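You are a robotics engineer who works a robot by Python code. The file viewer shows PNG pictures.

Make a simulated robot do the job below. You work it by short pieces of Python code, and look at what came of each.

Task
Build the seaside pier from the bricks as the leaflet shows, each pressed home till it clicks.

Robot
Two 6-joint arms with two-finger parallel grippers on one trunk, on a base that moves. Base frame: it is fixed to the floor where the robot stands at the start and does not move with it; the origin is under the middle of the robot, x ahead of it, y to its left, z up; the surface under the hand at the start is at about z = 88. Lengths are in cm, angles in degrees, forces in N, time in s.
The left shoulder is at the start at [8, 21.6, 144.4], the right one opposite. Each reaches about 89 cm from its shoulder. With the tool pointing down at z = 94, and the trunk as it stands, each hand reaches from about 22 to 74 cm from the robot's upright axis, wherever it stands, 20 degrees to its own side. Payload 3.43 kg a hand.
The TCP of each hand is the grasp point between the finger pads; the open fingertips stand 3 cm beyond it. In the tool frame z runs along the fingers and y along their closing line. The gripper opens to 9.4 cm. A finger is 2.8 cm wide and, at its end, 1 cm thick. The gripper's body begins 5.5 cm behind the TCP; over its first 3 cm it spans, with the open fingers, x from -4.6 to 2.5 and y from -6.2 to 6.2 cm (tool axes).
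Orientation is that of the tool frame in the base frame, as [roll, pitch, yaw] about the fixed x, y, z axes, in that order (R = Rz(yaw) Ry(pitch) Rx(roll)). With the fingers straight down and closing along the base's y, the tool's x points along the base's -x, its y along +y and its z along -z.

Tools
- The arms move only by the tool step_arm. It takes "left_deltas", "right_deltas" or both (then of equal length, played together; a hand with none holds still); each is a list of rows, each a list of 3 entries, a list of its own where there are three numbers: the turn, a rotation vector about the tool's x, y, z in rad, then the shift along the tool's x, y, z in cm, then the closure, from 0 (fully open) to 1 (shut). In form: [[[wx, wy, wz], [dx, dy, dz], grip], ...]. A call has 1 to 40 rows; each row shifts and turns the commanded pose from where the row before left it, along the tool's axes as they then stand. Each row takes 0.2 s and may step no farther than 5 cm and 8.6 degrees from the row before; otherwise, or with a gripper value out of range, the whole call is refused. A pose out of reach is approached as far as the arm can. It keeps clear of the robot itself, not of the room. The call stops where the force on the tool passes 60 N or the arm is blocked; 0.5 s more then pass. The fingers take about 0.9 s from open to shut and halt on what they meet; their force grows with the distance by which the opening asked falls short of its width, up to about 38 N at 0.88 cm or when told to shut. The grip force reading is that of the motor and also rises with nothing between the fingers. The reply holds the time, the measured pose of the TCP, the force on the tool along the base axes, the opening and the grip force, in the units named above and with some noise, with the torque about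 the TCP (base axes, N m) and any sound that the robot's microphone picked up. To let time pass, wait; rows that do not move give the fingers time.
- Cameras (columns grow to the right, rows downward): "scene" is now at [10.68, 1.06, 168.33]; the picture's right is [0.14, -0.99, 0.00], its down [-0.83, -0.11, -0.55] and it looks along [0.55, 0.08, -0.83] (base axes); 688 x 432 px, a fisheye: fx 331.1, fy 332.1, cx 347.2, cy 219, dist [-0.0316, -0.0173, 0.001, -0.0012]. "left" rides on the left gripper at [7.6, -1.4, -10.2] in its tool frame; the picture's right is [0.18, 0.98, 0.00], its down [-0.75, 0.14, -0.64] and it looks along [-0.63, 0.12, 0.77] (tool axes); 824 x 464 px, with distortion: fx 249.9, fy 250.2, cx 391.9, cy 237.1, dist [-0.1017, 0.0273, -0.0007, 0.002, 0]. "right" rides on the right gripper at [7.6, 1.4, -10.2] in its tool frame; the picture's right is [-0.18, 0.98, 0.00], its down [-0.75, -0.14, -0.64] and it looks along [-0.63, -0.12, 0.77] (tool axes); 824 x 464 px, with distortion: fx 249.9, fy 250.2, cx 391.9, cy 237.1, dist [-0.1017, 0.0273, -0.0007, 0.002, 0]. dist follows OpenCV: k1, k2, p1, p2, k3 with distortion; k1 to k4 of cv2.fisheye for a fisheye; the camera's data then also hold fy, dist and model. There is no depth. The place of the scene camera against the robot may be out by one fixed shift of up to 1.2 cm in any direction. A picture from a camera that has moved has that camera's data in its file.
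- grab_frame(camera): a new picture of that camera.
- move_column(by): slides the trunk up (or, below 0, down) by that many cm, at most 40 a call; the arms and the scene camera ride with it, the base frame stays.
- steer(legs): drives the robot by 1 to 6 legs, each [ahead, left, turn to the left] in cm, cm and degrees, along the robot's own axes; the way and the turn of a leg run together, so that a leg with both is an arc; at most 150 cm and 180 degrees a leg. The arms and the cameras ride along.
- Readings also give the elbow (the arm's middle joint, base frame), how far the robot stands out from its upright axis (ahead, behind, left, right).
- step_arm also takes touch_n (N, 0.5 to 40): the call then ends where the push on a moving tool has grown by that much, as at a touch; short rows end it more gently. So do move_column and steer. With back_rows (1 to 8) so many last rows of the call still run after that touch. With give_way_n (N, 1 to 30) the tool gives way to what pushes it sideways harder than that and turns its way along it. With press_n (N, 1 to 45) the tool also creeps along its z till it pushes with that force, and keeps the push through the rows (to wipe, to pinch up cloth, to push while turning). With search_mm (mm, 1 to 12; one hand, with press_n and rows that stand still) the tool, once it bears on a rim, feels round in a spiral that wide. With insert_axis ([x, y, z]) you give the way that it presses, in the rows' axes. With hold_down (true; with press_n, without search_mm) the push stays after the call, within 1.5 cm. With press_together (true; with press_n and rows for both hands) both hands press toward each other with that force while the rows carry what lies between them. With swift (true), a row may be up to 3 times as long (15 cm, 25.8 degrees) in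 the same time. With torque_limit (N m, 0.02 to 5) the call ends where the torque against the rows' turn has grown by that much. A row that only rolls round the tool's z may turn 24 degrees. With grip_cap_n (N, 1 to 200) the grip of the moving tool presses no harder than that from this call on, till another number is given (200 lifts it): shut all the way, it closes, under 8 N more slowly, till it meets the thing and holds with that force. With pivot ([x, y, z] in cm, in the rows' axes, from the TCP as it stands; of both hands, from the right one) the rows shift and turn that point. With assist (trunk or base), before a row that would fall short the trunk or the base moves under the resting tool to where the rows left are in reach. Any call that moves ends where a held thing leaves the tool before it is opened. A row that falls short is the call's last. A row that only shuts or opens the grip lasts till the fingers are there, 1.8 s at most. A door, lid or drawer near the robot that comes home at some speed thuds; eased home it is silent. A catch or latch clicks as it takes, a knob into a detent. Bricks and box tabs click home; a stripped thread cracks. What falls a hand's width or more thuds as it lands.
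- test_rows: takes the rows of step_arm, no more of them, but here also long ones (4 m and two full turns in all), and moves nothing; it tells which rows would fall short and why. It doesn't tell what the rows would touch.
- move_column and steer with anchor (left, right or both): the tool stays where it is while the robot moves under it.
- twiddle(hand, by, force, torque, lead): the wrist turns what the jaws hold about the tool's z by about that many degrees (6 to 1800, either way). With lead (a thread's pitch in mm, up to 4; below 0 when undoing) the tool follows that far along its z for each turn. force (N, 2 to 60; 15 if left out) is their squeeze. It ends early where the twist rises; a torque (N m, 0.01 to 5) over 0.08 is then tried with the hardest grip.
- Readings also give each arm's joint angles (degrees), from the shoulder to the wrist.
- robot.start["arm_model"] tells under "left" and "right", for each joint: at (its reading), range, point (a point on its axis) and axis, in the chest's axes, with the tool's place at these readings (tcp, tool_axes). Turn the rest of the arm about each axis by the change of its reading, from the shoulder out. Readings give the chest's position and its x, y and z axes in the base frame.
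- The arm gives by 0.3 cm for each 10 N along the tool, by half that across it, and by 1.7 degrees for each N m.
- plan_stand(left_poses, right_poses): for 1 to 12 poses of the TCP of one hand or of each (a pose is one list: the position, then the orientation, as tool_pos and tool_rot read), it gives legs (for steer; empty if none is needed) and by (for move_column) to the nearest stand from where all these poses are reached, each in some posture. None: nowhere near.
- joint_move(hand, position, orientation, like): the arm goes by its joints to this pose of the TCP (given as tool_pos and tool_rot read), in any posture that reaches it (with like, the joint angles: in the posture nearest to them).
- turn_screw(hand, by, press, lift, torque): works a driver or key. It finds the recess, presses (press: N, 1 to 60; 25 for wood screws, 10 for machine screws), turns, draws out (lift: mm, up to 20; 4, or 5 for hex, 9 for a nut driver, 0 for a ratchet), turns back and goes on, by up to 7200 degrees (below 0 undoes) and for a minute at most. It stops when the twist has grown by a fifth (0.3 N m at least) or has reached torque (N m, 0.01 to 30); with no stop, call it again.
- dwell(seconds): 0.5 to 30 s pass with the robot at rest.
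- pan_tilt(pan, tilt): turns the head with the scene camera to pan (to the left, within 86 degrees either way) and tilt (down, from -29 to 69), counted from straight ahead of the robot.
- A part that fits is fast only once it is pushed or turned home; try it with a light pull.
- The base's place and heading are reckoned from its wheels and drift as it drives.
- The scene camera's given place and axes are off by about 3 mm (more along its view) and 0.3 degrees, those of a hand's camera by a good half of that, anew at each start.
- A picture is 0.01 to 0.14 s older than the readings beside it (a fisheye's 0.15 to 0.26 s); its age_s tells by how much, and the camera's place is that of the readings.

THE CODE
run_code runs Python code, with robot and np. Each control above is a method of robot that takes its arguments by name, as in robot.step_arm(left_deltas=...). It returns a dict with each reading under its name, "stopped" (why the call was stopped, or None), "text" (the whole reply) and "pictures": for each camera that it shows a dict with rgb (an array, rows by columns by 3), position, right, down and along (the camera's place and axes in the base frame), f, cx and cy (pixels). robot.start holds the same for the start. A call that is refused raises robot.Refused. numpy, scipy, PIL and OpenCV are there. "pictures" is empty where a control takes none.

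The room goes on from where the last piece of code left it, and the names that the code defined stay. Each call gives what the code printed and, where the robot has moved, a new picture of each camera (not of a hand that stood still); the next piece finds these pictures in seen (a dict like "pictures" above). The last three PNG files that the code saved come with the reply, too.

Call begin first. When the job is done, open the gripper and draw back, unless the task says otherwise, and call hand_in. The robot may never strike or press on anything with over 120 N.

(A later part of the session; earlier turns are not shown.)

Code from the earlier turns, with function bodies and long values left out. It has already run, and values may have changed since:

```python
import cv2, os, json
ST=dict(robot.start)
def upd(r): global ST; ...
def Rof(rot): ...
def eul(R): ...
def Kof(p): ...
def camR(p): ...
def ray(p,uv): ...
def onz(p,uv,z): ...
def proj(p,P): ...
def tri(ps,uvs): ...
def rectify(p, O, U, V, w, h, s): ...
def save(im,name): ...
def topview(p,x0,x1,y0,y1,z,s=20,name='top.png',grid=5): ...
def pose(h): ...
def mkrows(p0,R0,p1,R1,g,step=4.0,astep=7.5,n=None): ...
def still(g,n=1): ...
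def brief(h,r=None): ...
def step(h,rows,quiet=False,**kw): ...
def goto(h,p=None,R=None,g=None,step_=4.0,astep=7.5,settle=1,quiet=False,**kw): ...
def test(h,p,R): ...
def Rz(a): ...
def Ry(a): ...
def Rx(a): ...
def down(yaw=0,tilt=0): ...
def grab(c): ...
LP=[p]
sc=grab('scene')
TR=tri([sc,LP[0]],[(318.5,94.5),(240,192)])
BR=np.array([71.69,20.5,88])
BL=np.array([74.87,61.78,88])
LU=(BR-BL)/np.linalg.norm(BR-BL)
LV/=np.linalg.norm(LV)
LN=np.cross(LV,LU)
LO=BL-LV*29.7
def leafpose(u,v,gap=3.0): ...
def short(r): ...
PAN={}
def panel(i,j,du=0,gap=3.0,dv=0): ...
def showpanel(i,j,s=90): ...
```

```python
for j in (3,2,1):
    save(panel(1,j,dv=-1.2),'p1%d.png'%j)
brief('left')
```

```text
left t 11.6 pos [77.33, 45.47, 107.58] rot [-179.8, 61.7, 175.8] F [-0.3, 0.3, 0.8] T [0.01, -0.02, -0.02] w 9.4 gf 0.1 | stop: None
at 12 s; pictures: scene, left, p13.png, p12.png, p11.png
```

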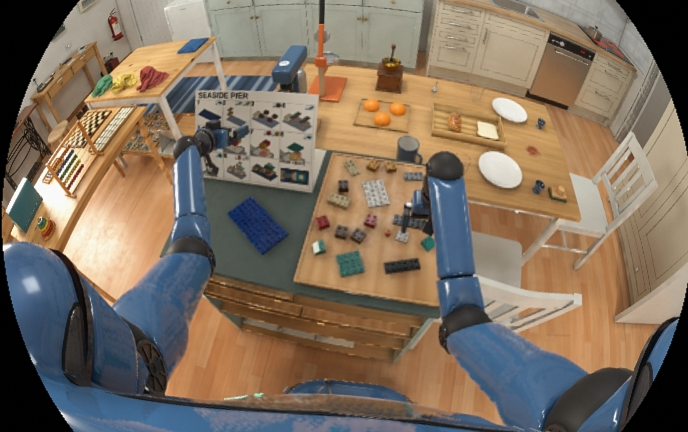

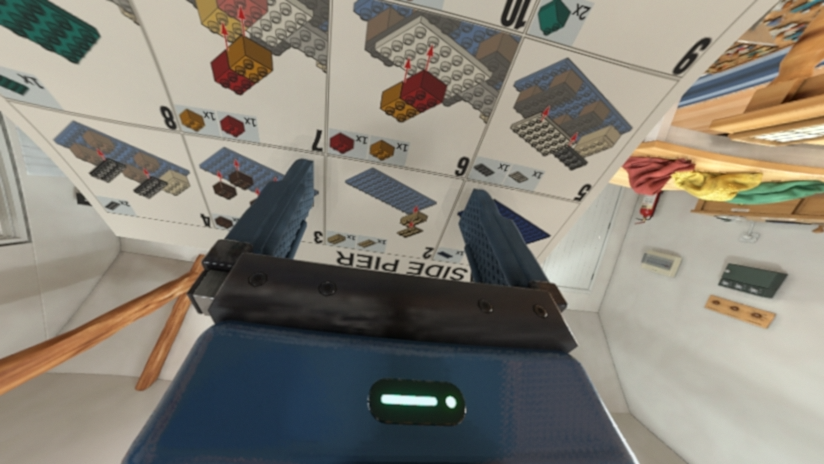

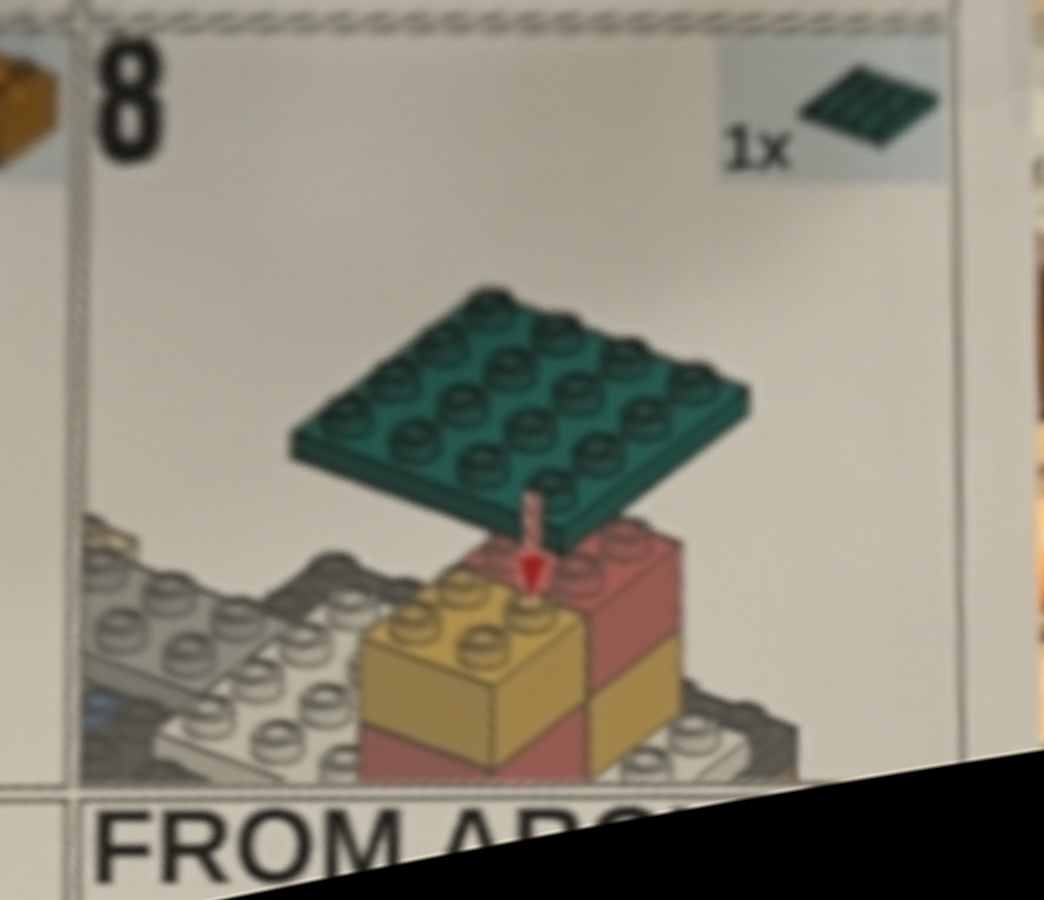

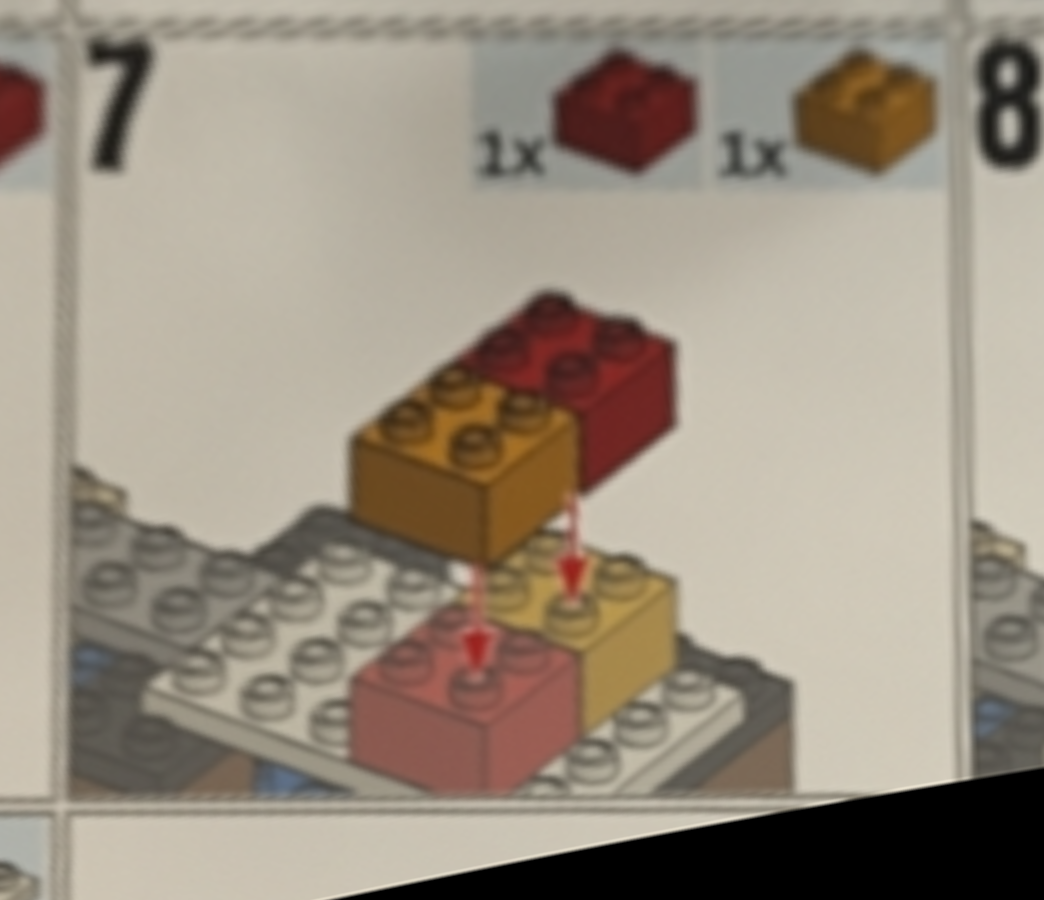

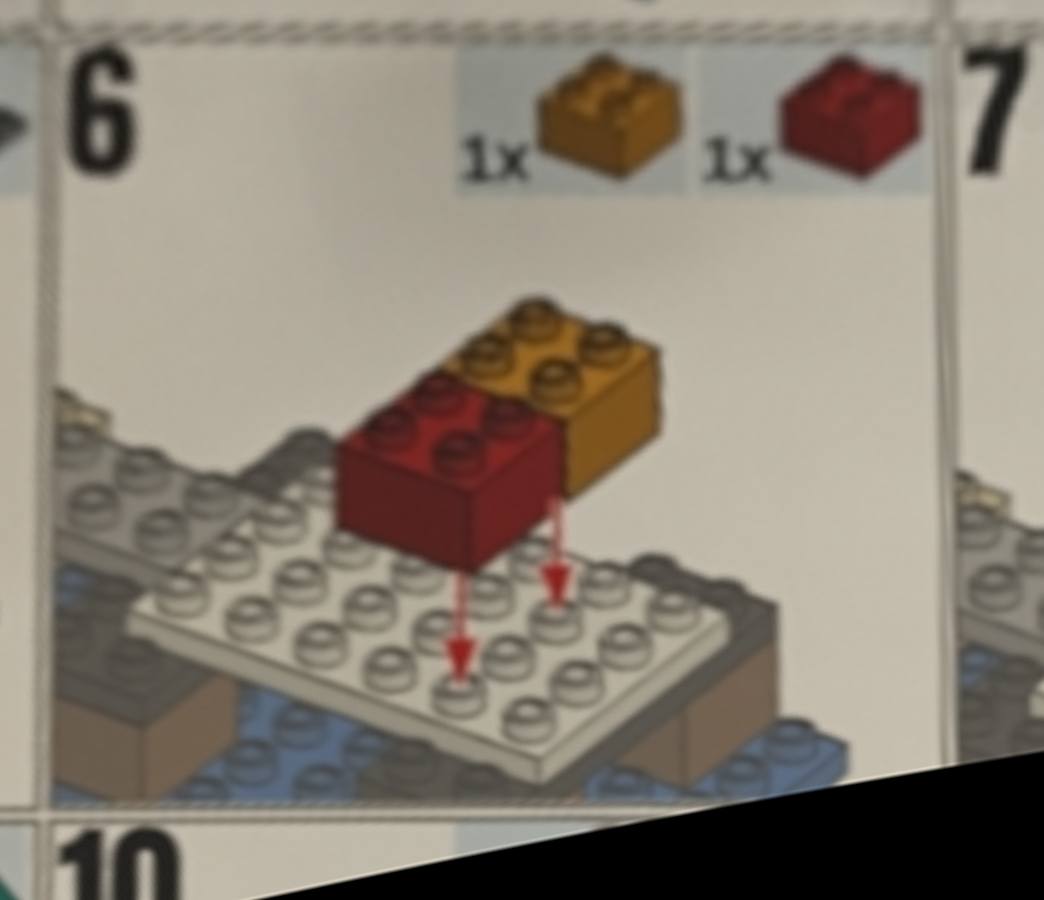

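```python
save(panel(1,0,dv=-1.2,du=0.5),'p10.png')
save(panel(2,0,dv=-1.5,du=2.5),'p20.png')
save(panel(2,1,dv=-1.5),'p21.png')
brief('left')
```

```text
left t 16.0 pos [73.61, 45.81, 100.25] rot [-179.7, 61.6, 175.6] F [-0.5, 0.4, -0.5] T [0.02, -0.02, -0.02] w 9.4 gf 0.0 | stop: None
at 16 s; pictures: scene, left, p10.png, p20.png, p21.png
```

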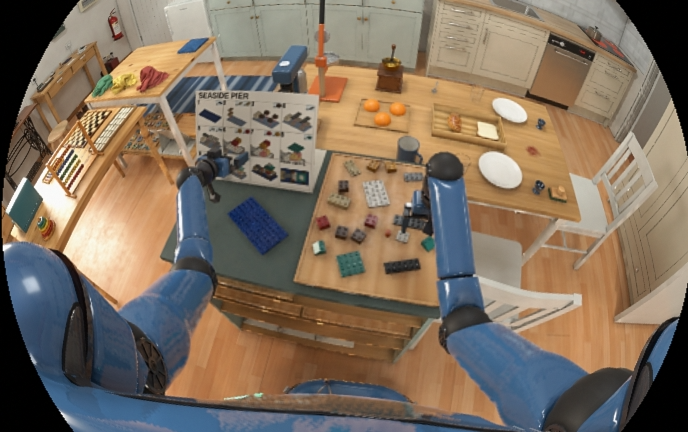

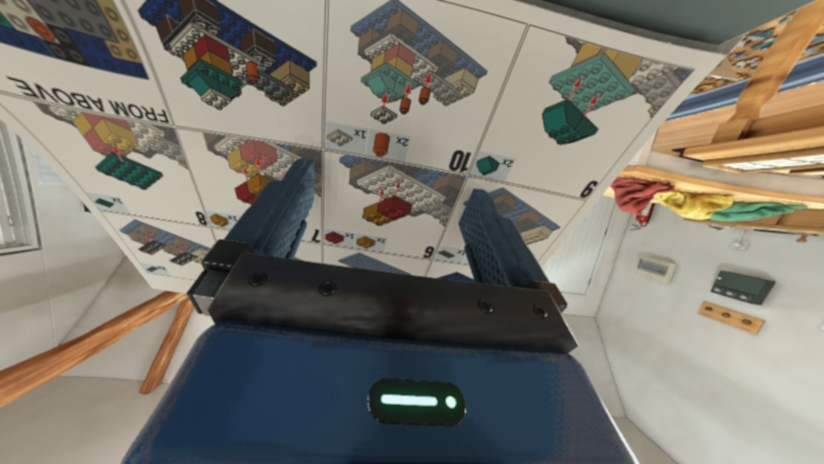

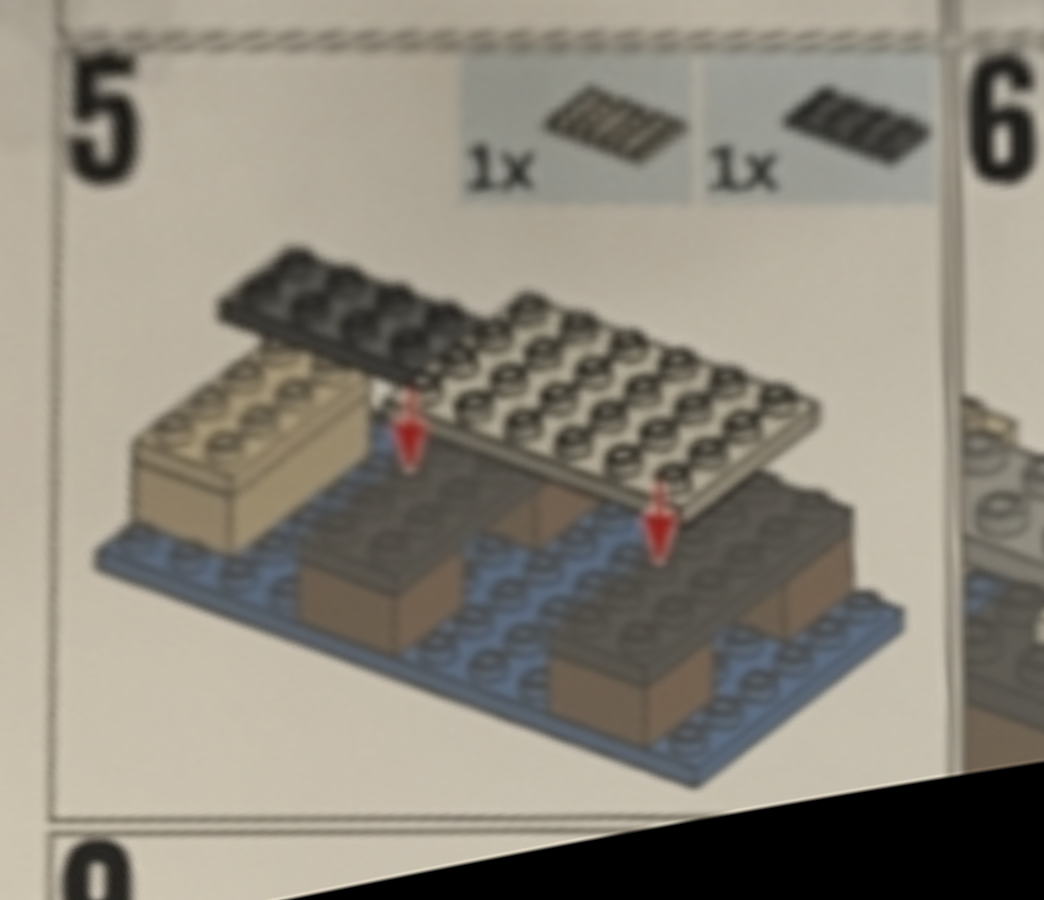

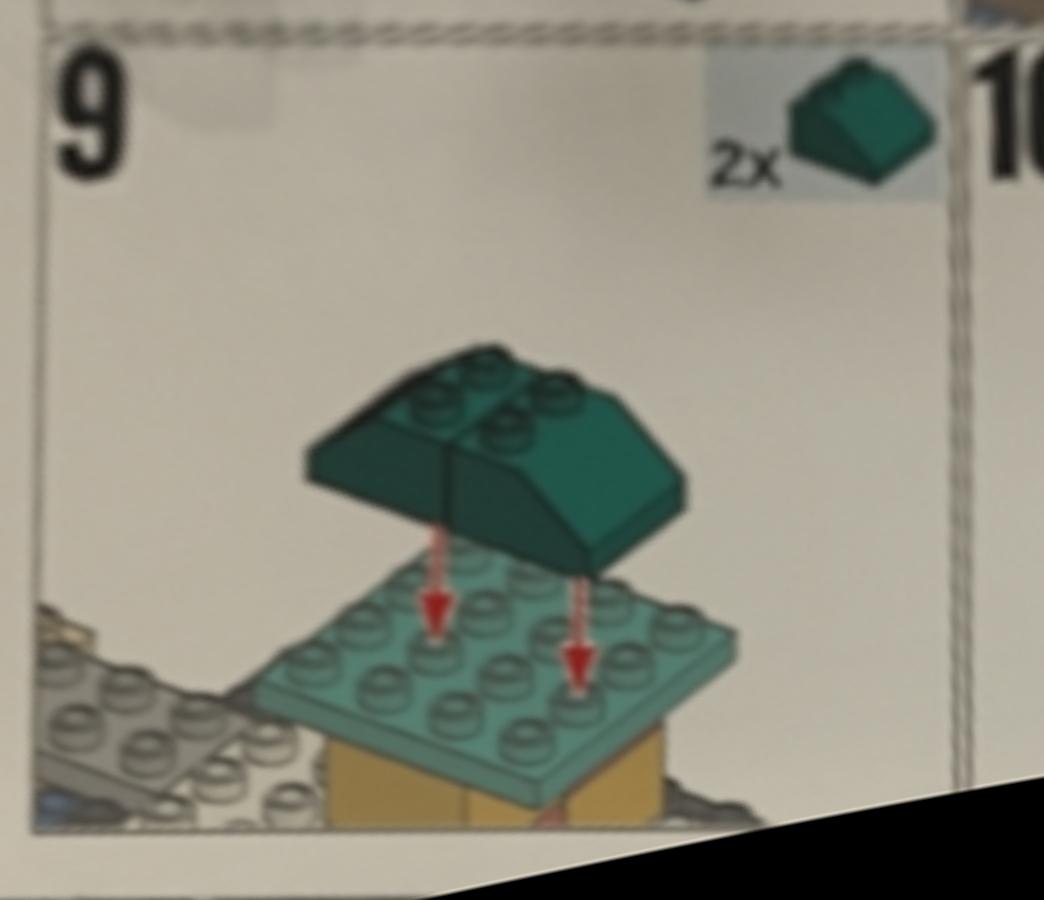

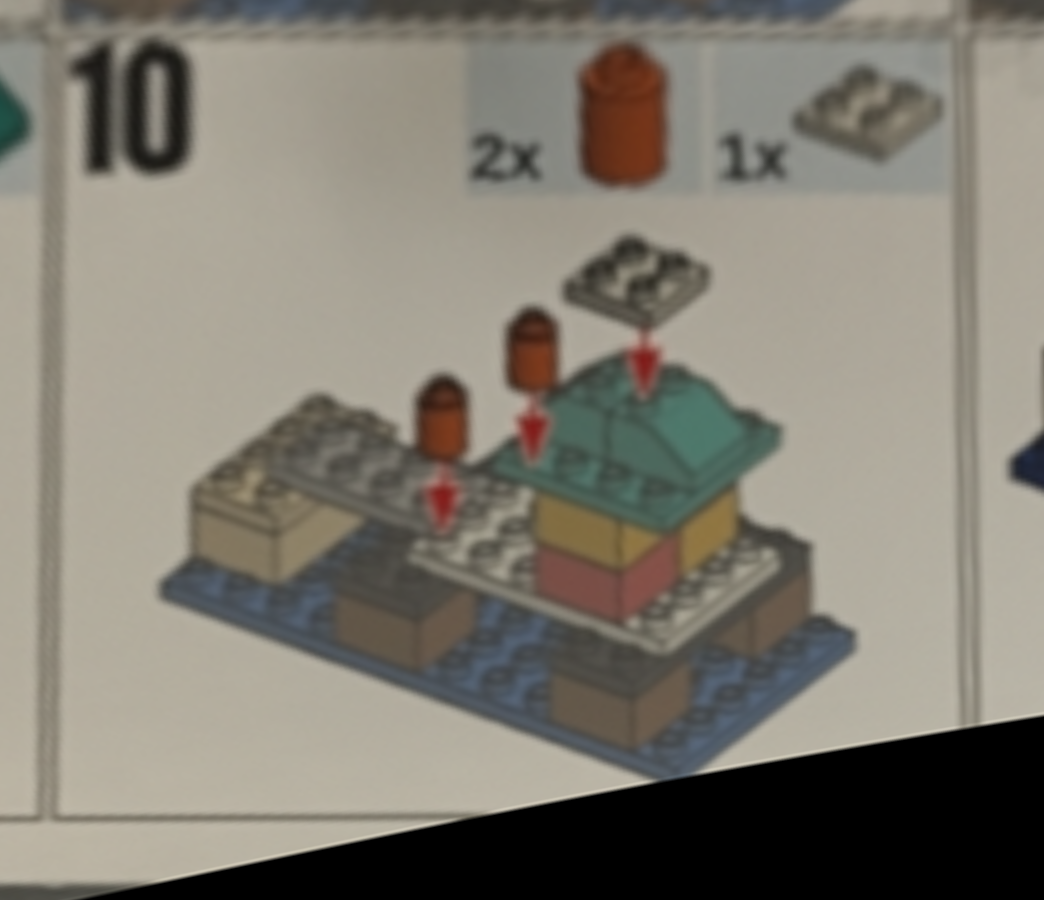

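```python
save(panel(2,2,dv=-1.5),'p22.png')
save(panel(2,3,dv=-1.5),'p23.png')
brief('left')
```

```text
left t 18.5 pos [72.01, 26.07, 100.27] rot [179.8, 61.9, 175.1] F [-0.2, -0.8, -0.6] T [0.0, 0.02, -0.02] w 9.4 gf 0.1 | stop: None
at 19 s; pictures: scene, left, p22.png, p23.png
```

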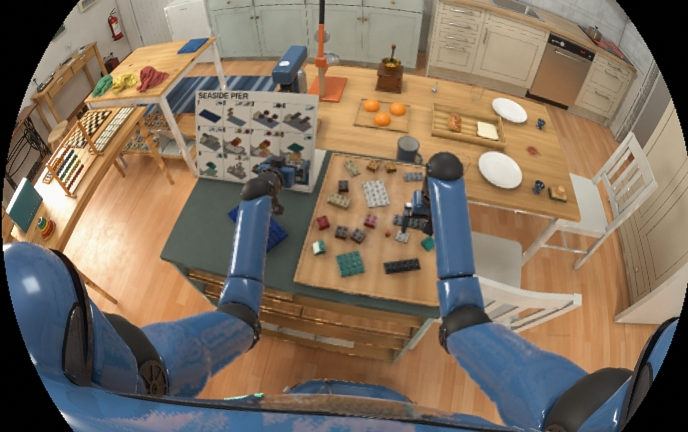

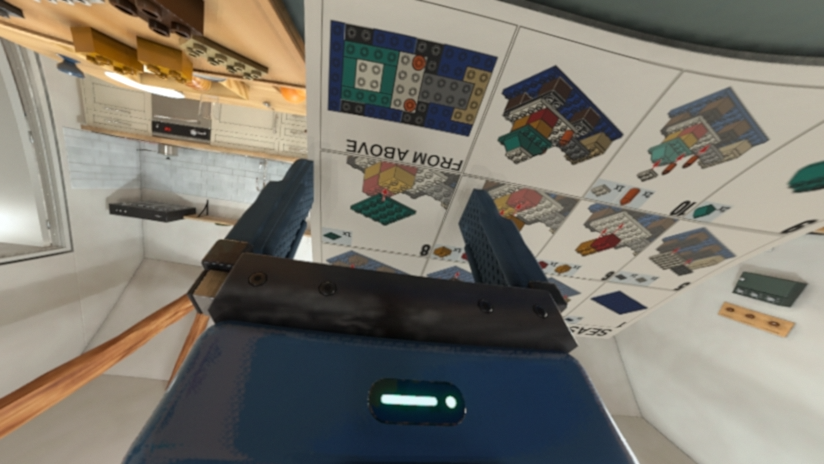

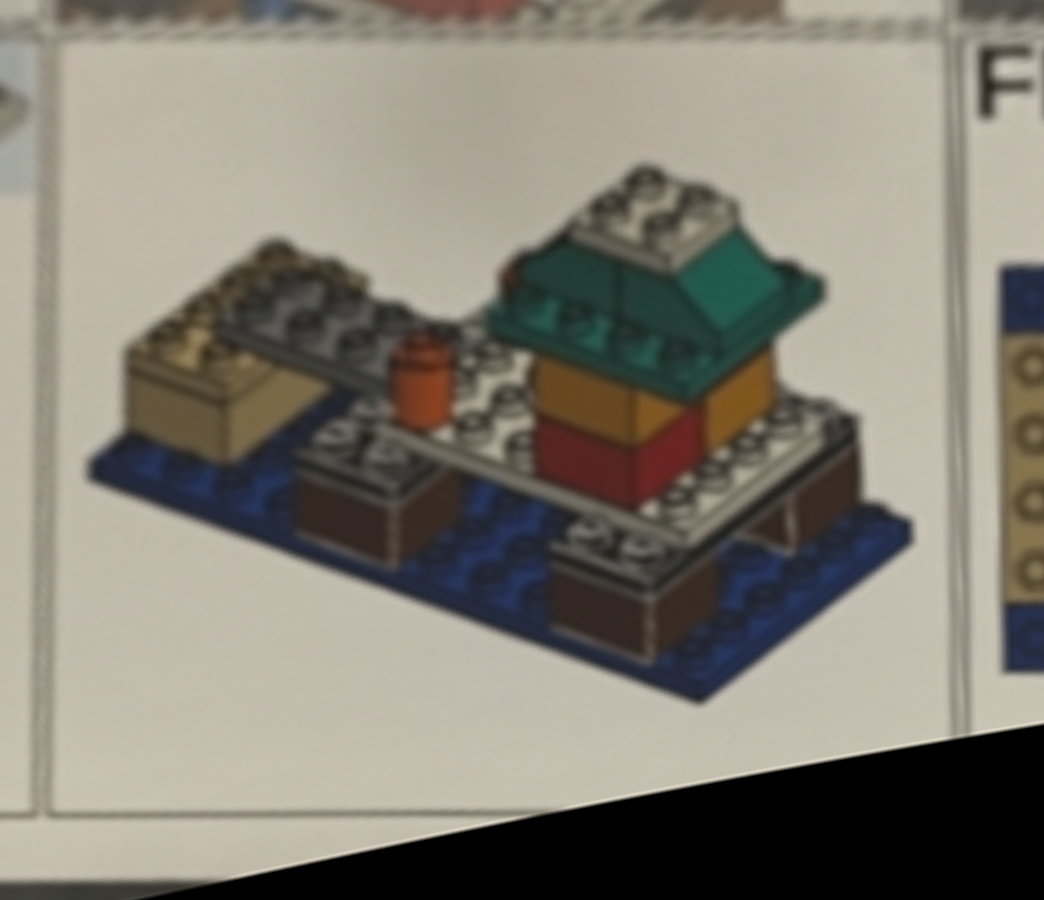

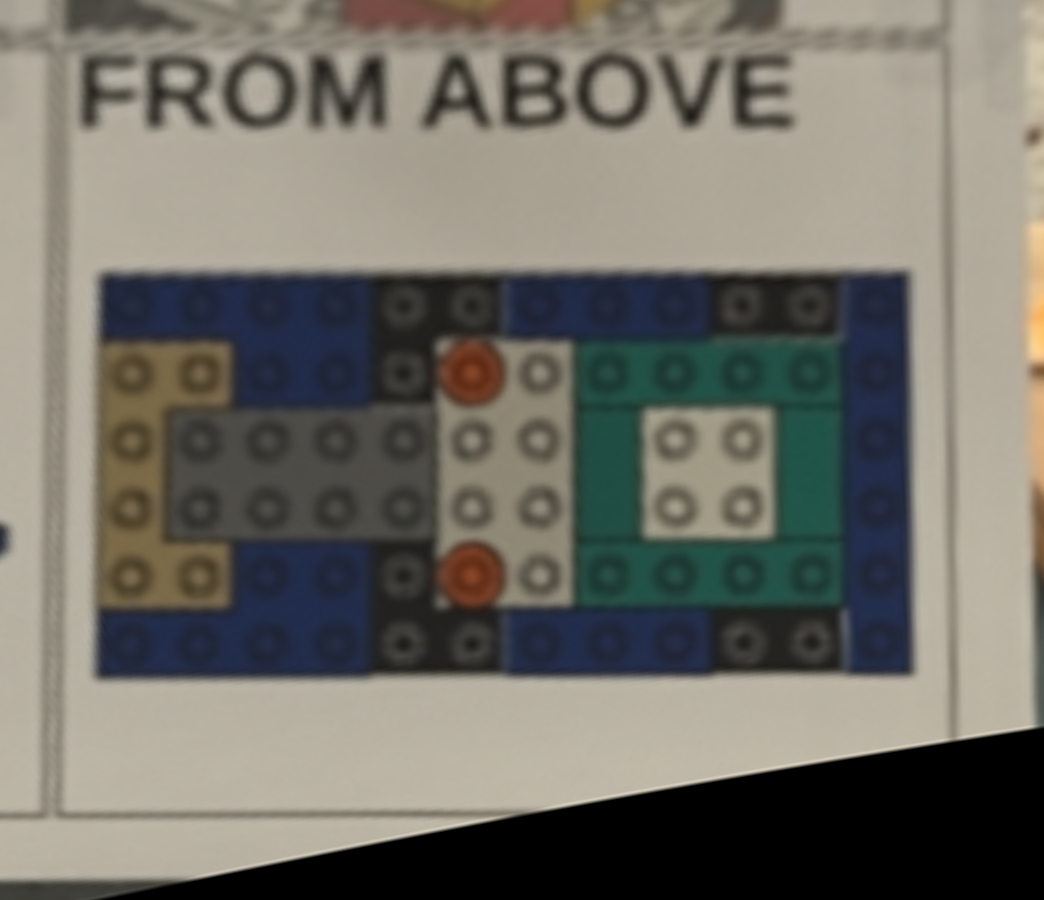

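```python
goto('left',[62,30,106],down(0,50),quiet=True)
r=goto('left',[58,34,101],down(0,0),settle=3)
r=goto('right',[64,-12,104],down(0,0),settle=3)
print(ST['stands out'])
sc=grab('scene'); print(onz(sc,[(345,380)],30),onz(sc,[(345,380)],40),onz(sc,[(345,380)],20))
p=grab('right'); topview(p,42,95,-25,22,89.5,22,'a.png')
p=grab('left'); topview(p,44,72,20,50,88.7,35,'b.png')
```

```text
left t 21.8 pos [57.99, 33.96, 101.08] rot [179.8, -0.4, -179.9] F [0.1, -0.9, 0.6] T [-0.02, -0.02, 0.03] w 9.4 gf 0.0 | stop: None
   >> left joints allow a turn about the tool's z of: [150.0, -180.0]
right t 23.1 pos [64.0, -12.18, 104.08] rot [180.0, 0.0, 180.0] F [-0.6, 0.0, 0.3] T [0.0, 0.0, 0.0] w 9.42 gf 0.0 | stop: None
   >> right joints allow a turn about the tool's z of: [160.0, -180.0]
[68.6, 33.2, 40.2, 30.4]
[[23.65  3.77 30.  ]] [[22.71  3.57 40.  ]] [[24.59  3.96 20.  ]]
at 23 s; pictures: scene, right, left, a.png, b.png
```

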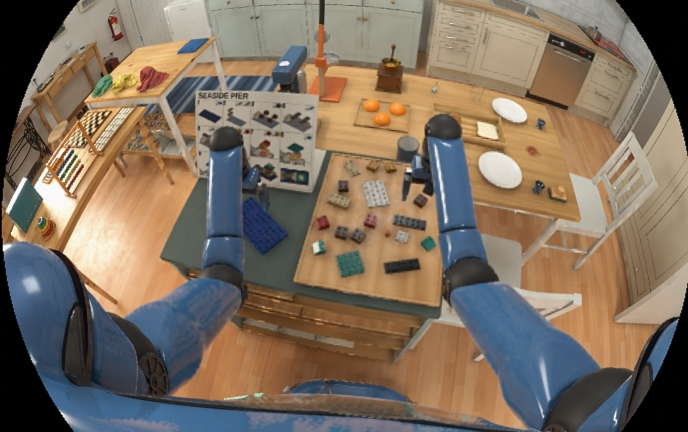

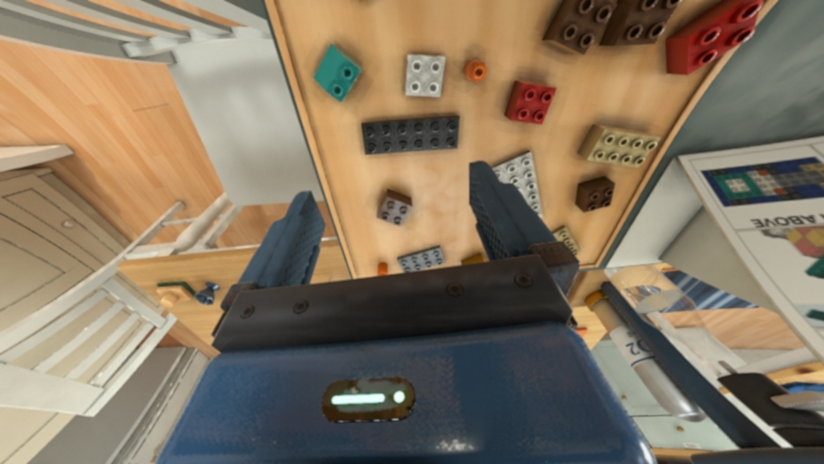

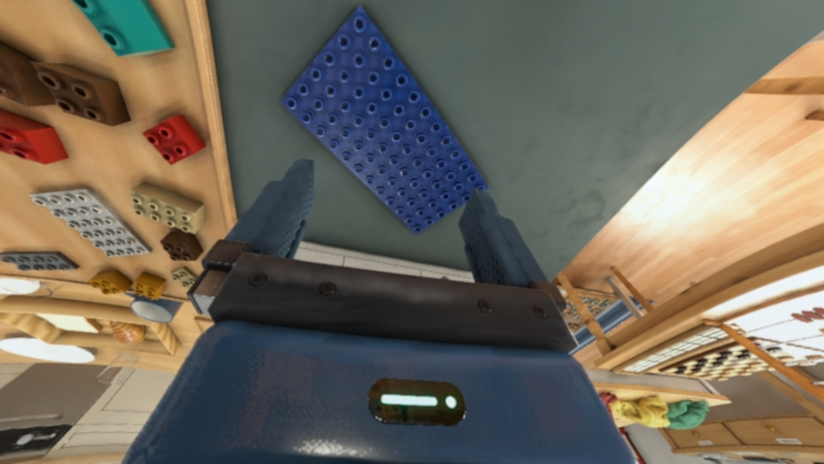

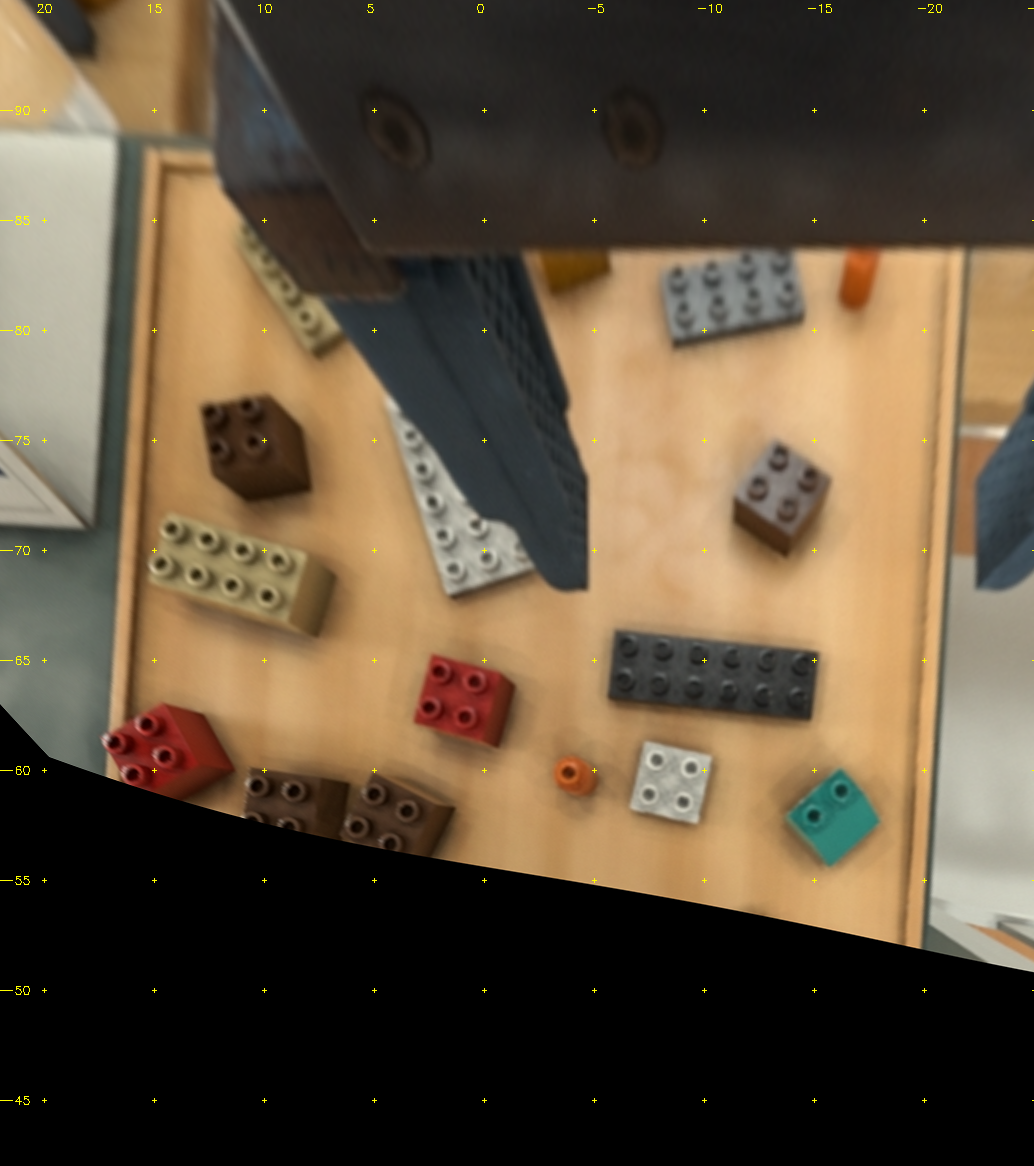

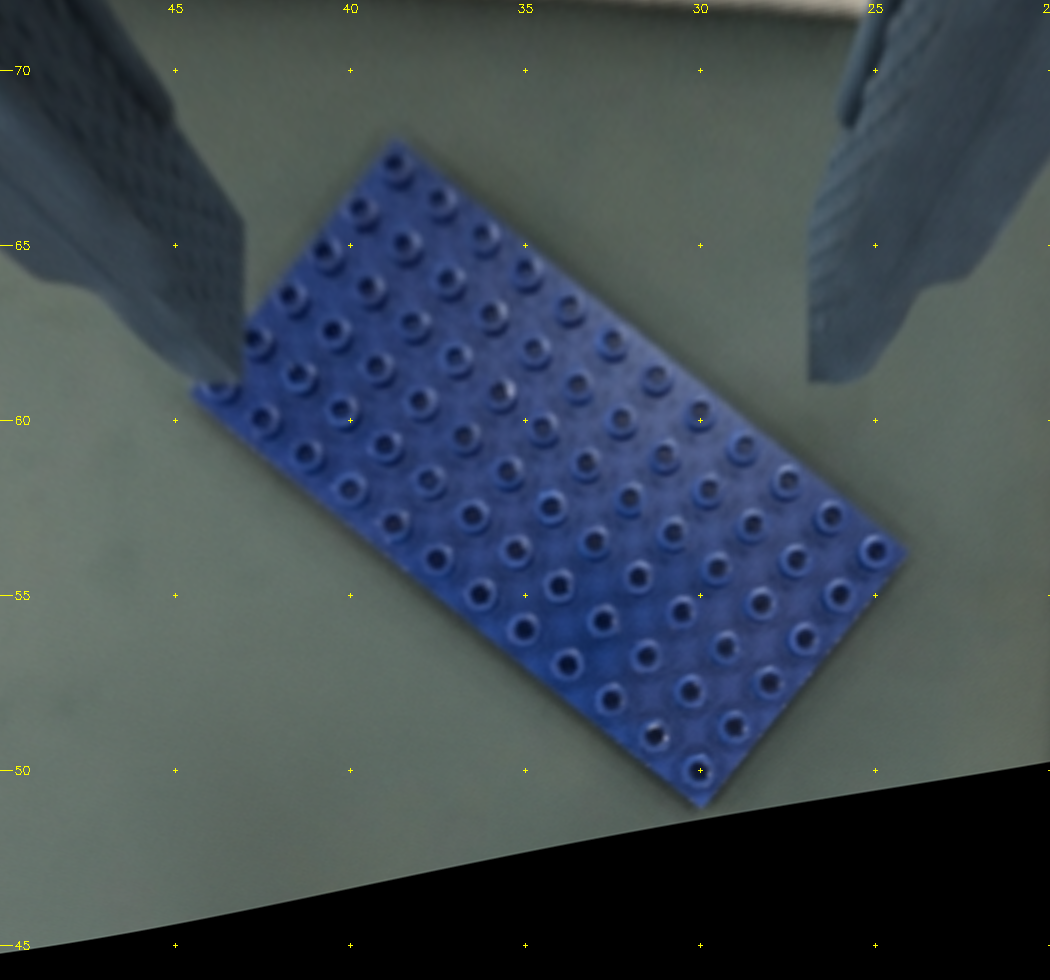

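```python
for i in range(5):
    r=robot.grab_frame(camera='left'); p=r['pictures']['left']
    if i==0: print(r.keys(), r['text'])
    print(r.get('left_tool_pos'),r.get('left_tool_rot'),p['position'],np.round(p['along'],4).tolist(),p['age_s'])
for i in range(4):
    r=upd(robot.dwell(seconds=0.5)); p=grab('left')
    print(r.get('left_tool_pos'),r.get('left_tool_rot'),p['position'],np.round(p['along'],4).tolist(),p['age_s'])
save(cv2.resize(p['rgb'][0:240,270:500],None,fx=4,fy=4,interpolation=cv2.INTER_CUBIC),'a.png')
p=grab('right')
save(cv2.resize(p['rgb'][0:240,300:680],None,fx=3.5,fy=3.5,interpolation=cv2.INTER_CUBIC),'b.png')
```

```text
dict_keys(['stopped', 'text', 'taken', 'pictures']) taken
None None [ 50.61  32.56 111.39] [0.6258, 0.1192, -0.7708] 0.086
None None [ 50.61  32.56 111.39] [0.6258, 0.1192, -0.7708] 0.086
None None [ 50.61  32.56 111.39] [0.6258, 0.1192, -0.7708] 0.086
None None [ 50.61  32.56 111.39] [0.6258, 0.1192, -0.7708] 0.086
None None [ 50.61  32.56 111.39] [0.6258, 0.1192, -0.7708] 0.086
[58.01, 33.97, 101.06] [179.8, -0.4, -179.9] [ 50.63  32.57 111.38] [0.6257, 0.1191, -0.7709] 0.096
[58.03, 33.97, 101.05] [179.9, -0.4, -179.9] [ 50.65  32.58 111.37] [0.6257, 0.1191, -0.771] 0.073
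[58.02, 33.97, 101.05] [179.9, -0.4, -179.9] [ 50.64  32.58 111.37] [0.6257, 0.1191, -0.771] 0.084
[58.02, 33.97, 101.05] [179.9, -0.4, -179.9] [ 50.64  32.58 111.37] [0.6257, 0.1191, -0.771] 0.094
at 25 s; pictures: scene, a.png, b.png
```

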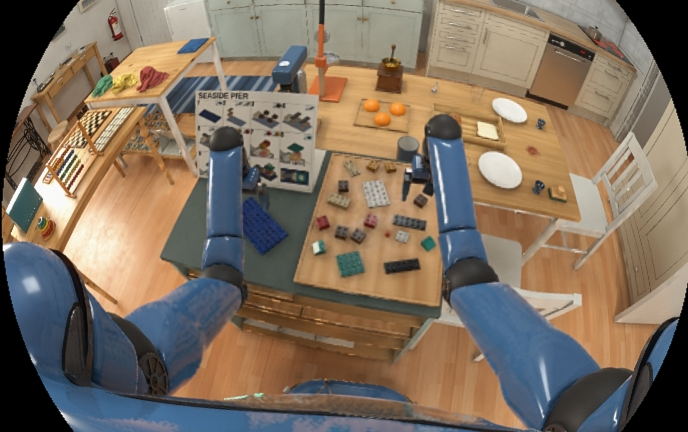

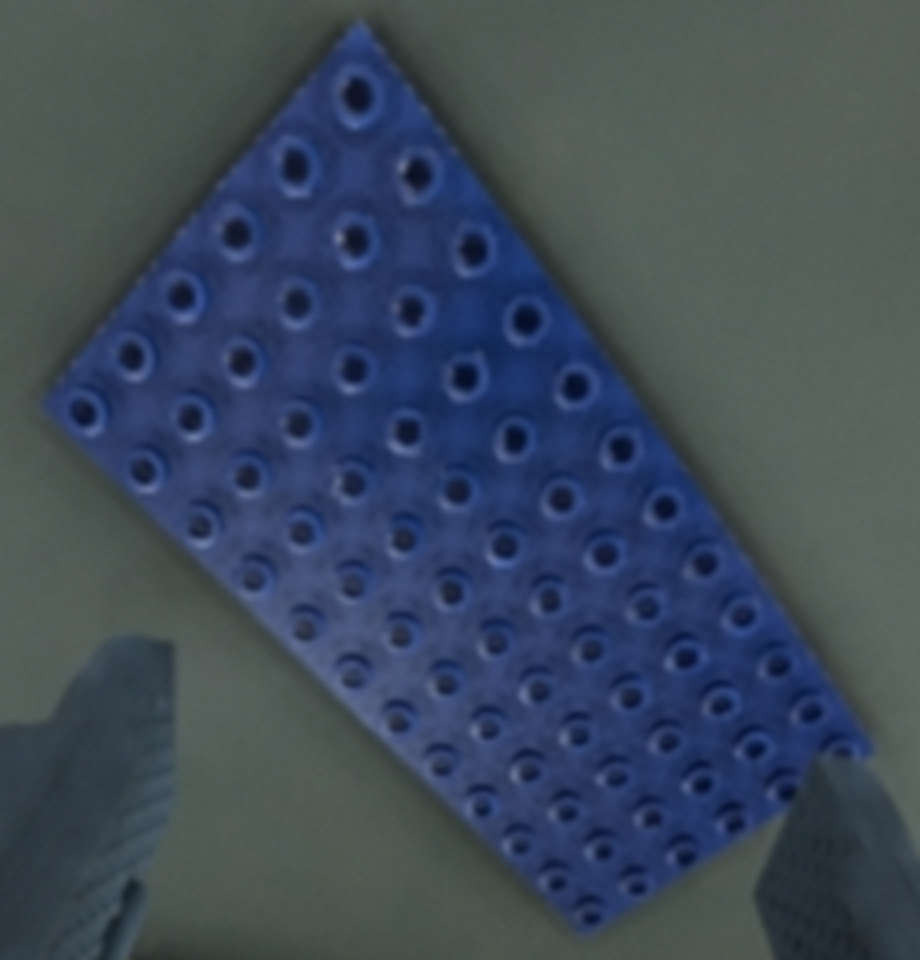

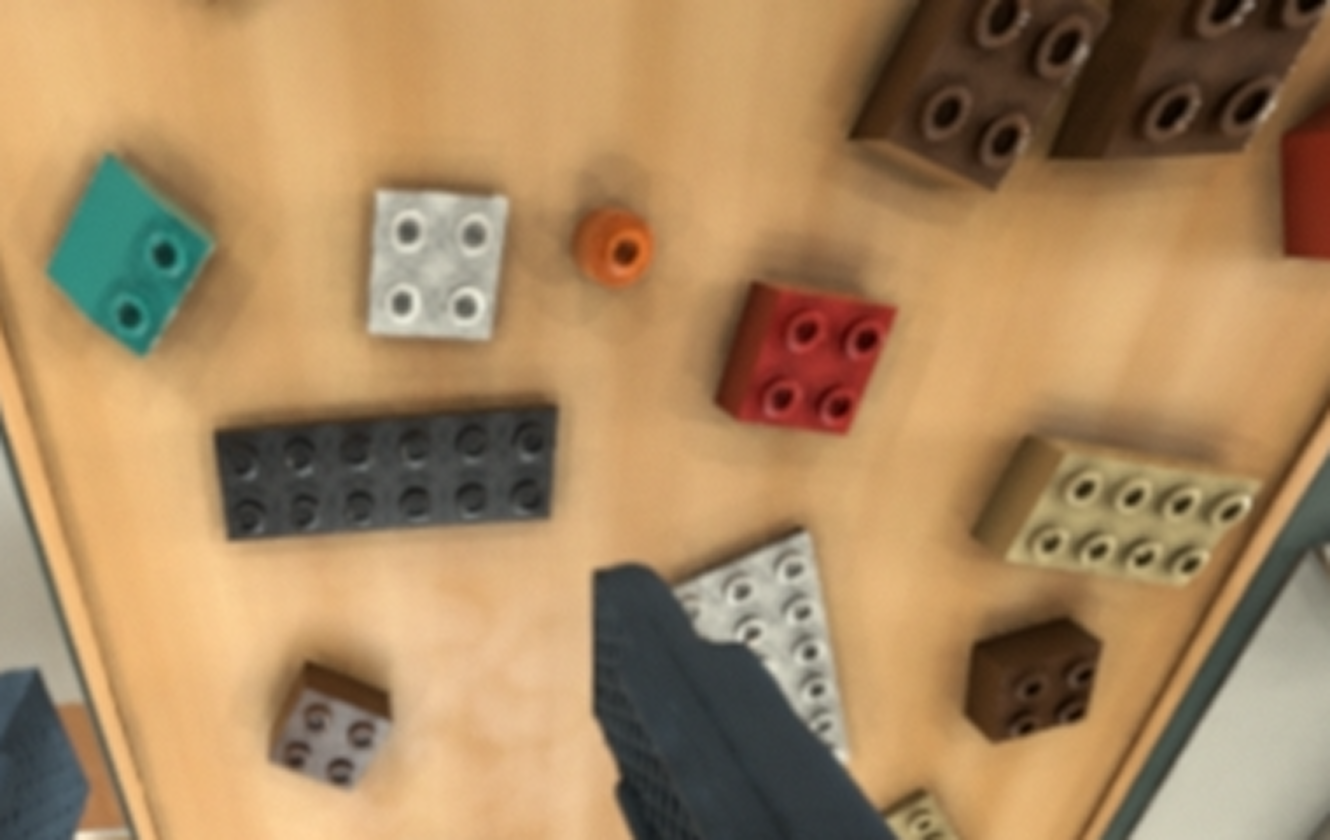

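```python
r=upd(robot.pan_tilt(pan=0,tilt=69)); 
upd(robot.dwell(seconds=0.6))
sc=grab('scene')
save(cv2.resize(sc['rgb'][150:432,120:600],None,fx=3,fy=3,interpolation=cv2.INTER_CUBIC),'a.png')
topview(sc,-10,70,-60,70,0,9,'b.png',grid=10)
```

```text
at 27 s; pictures: scene, a.png, b.png
```

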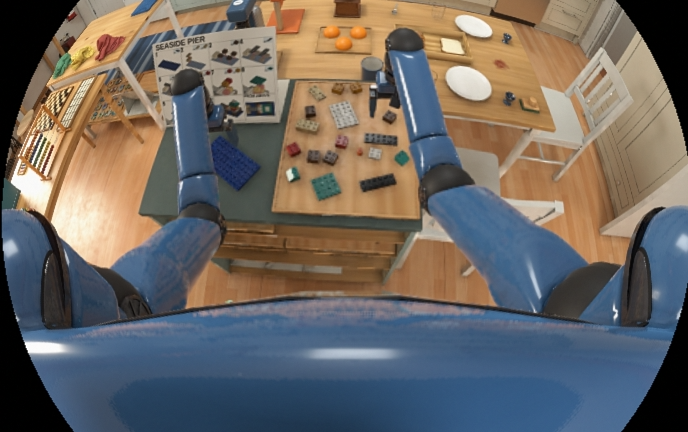

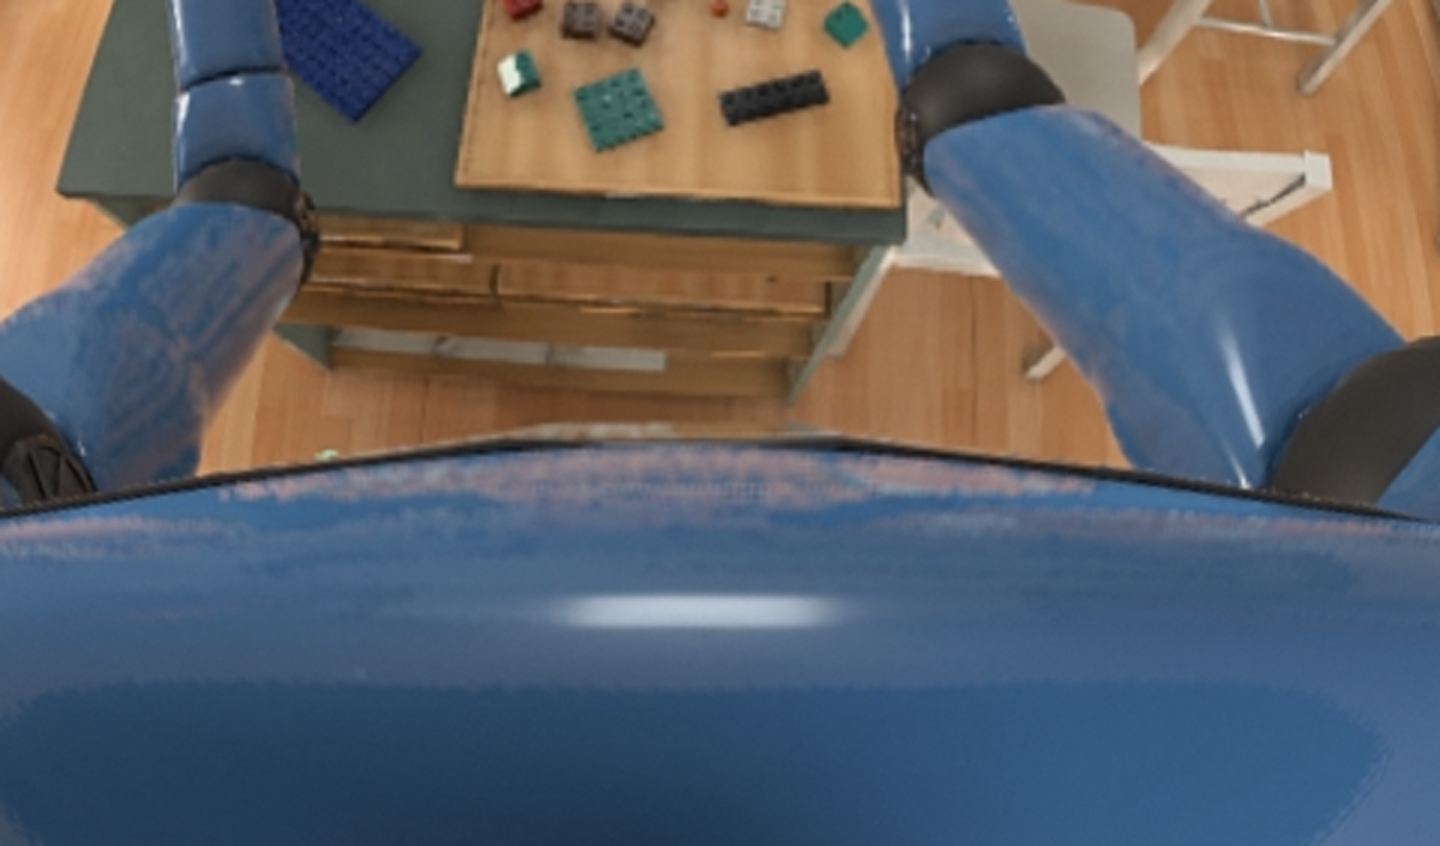

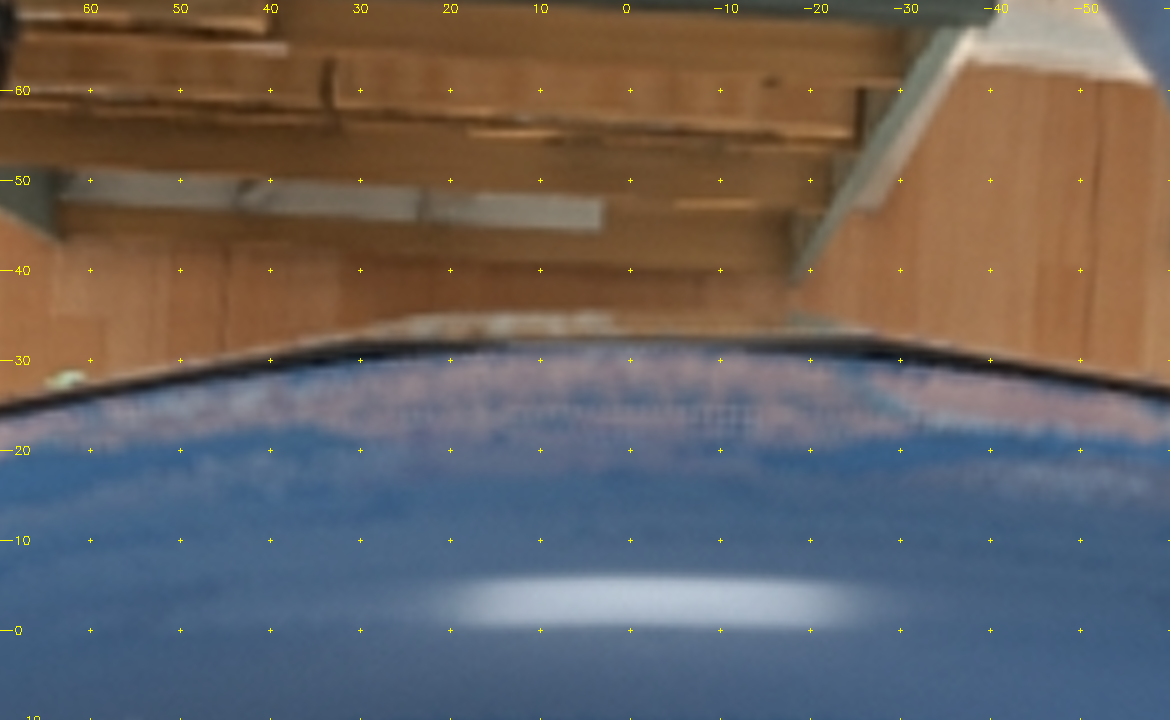

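```python
upd(robot.pan_tilt(pan=8,tilt=56))
goto('left',[53,34,101],down(0,0),quiet=True)
r=upd(robot.steer(legs=[[7.5,0,0]])); print(r['text'])
```

```text
time: 31.6
left_tool_pos: [60.53, 34.14, 100.99]
left_tool_rot: [-179.6, 0.1, -179.8]
left_wrist_force: [-0.3, 0.1, -0.5]
left_torque: [0.0, 0.0, 0.03]
left_width: 9.4
left_grip_force: 0.1
left_joint angles: [15.7, 20.6, 0.0, 93.7, 0.4, -114.2, -15.4]
left_elbow: [31.25, 26.04, 112.06]
right_tool_pos: [71.4, -12.06, 104.04]
right_tool_rot: [180.0, -0.1, -179.9]
right_wrist_force: [-0.2, 0.1, -0.3]
right_torque: [0.0, 0.0, 0.01]
right_width: 9.42
right_grip_force: 0.1
right_joint angles: [-9.6, 38.4, 0.0, 69.6, 0.0, -108.0, 9.6]
right_elbow: [40.54, -17.2, 118.55]
trunk travel left (down, up): [-77.6, 6.4]
robot x, y, heading: [7.36, -0.23, -0.1]
stands out: [68.7, 37.7, 40.3, 30.4]
chest position: [7.66, -0.06, 144.37]
chest axes: [[1.0, 0.0012, -0.0014], [-0.0012, 1.0, -0.0001], [0.0014, 0.0001, 1.0]]
head pan, tilt: [7.9, 56.0]
at 32 s; pictures: scene, right, left
```

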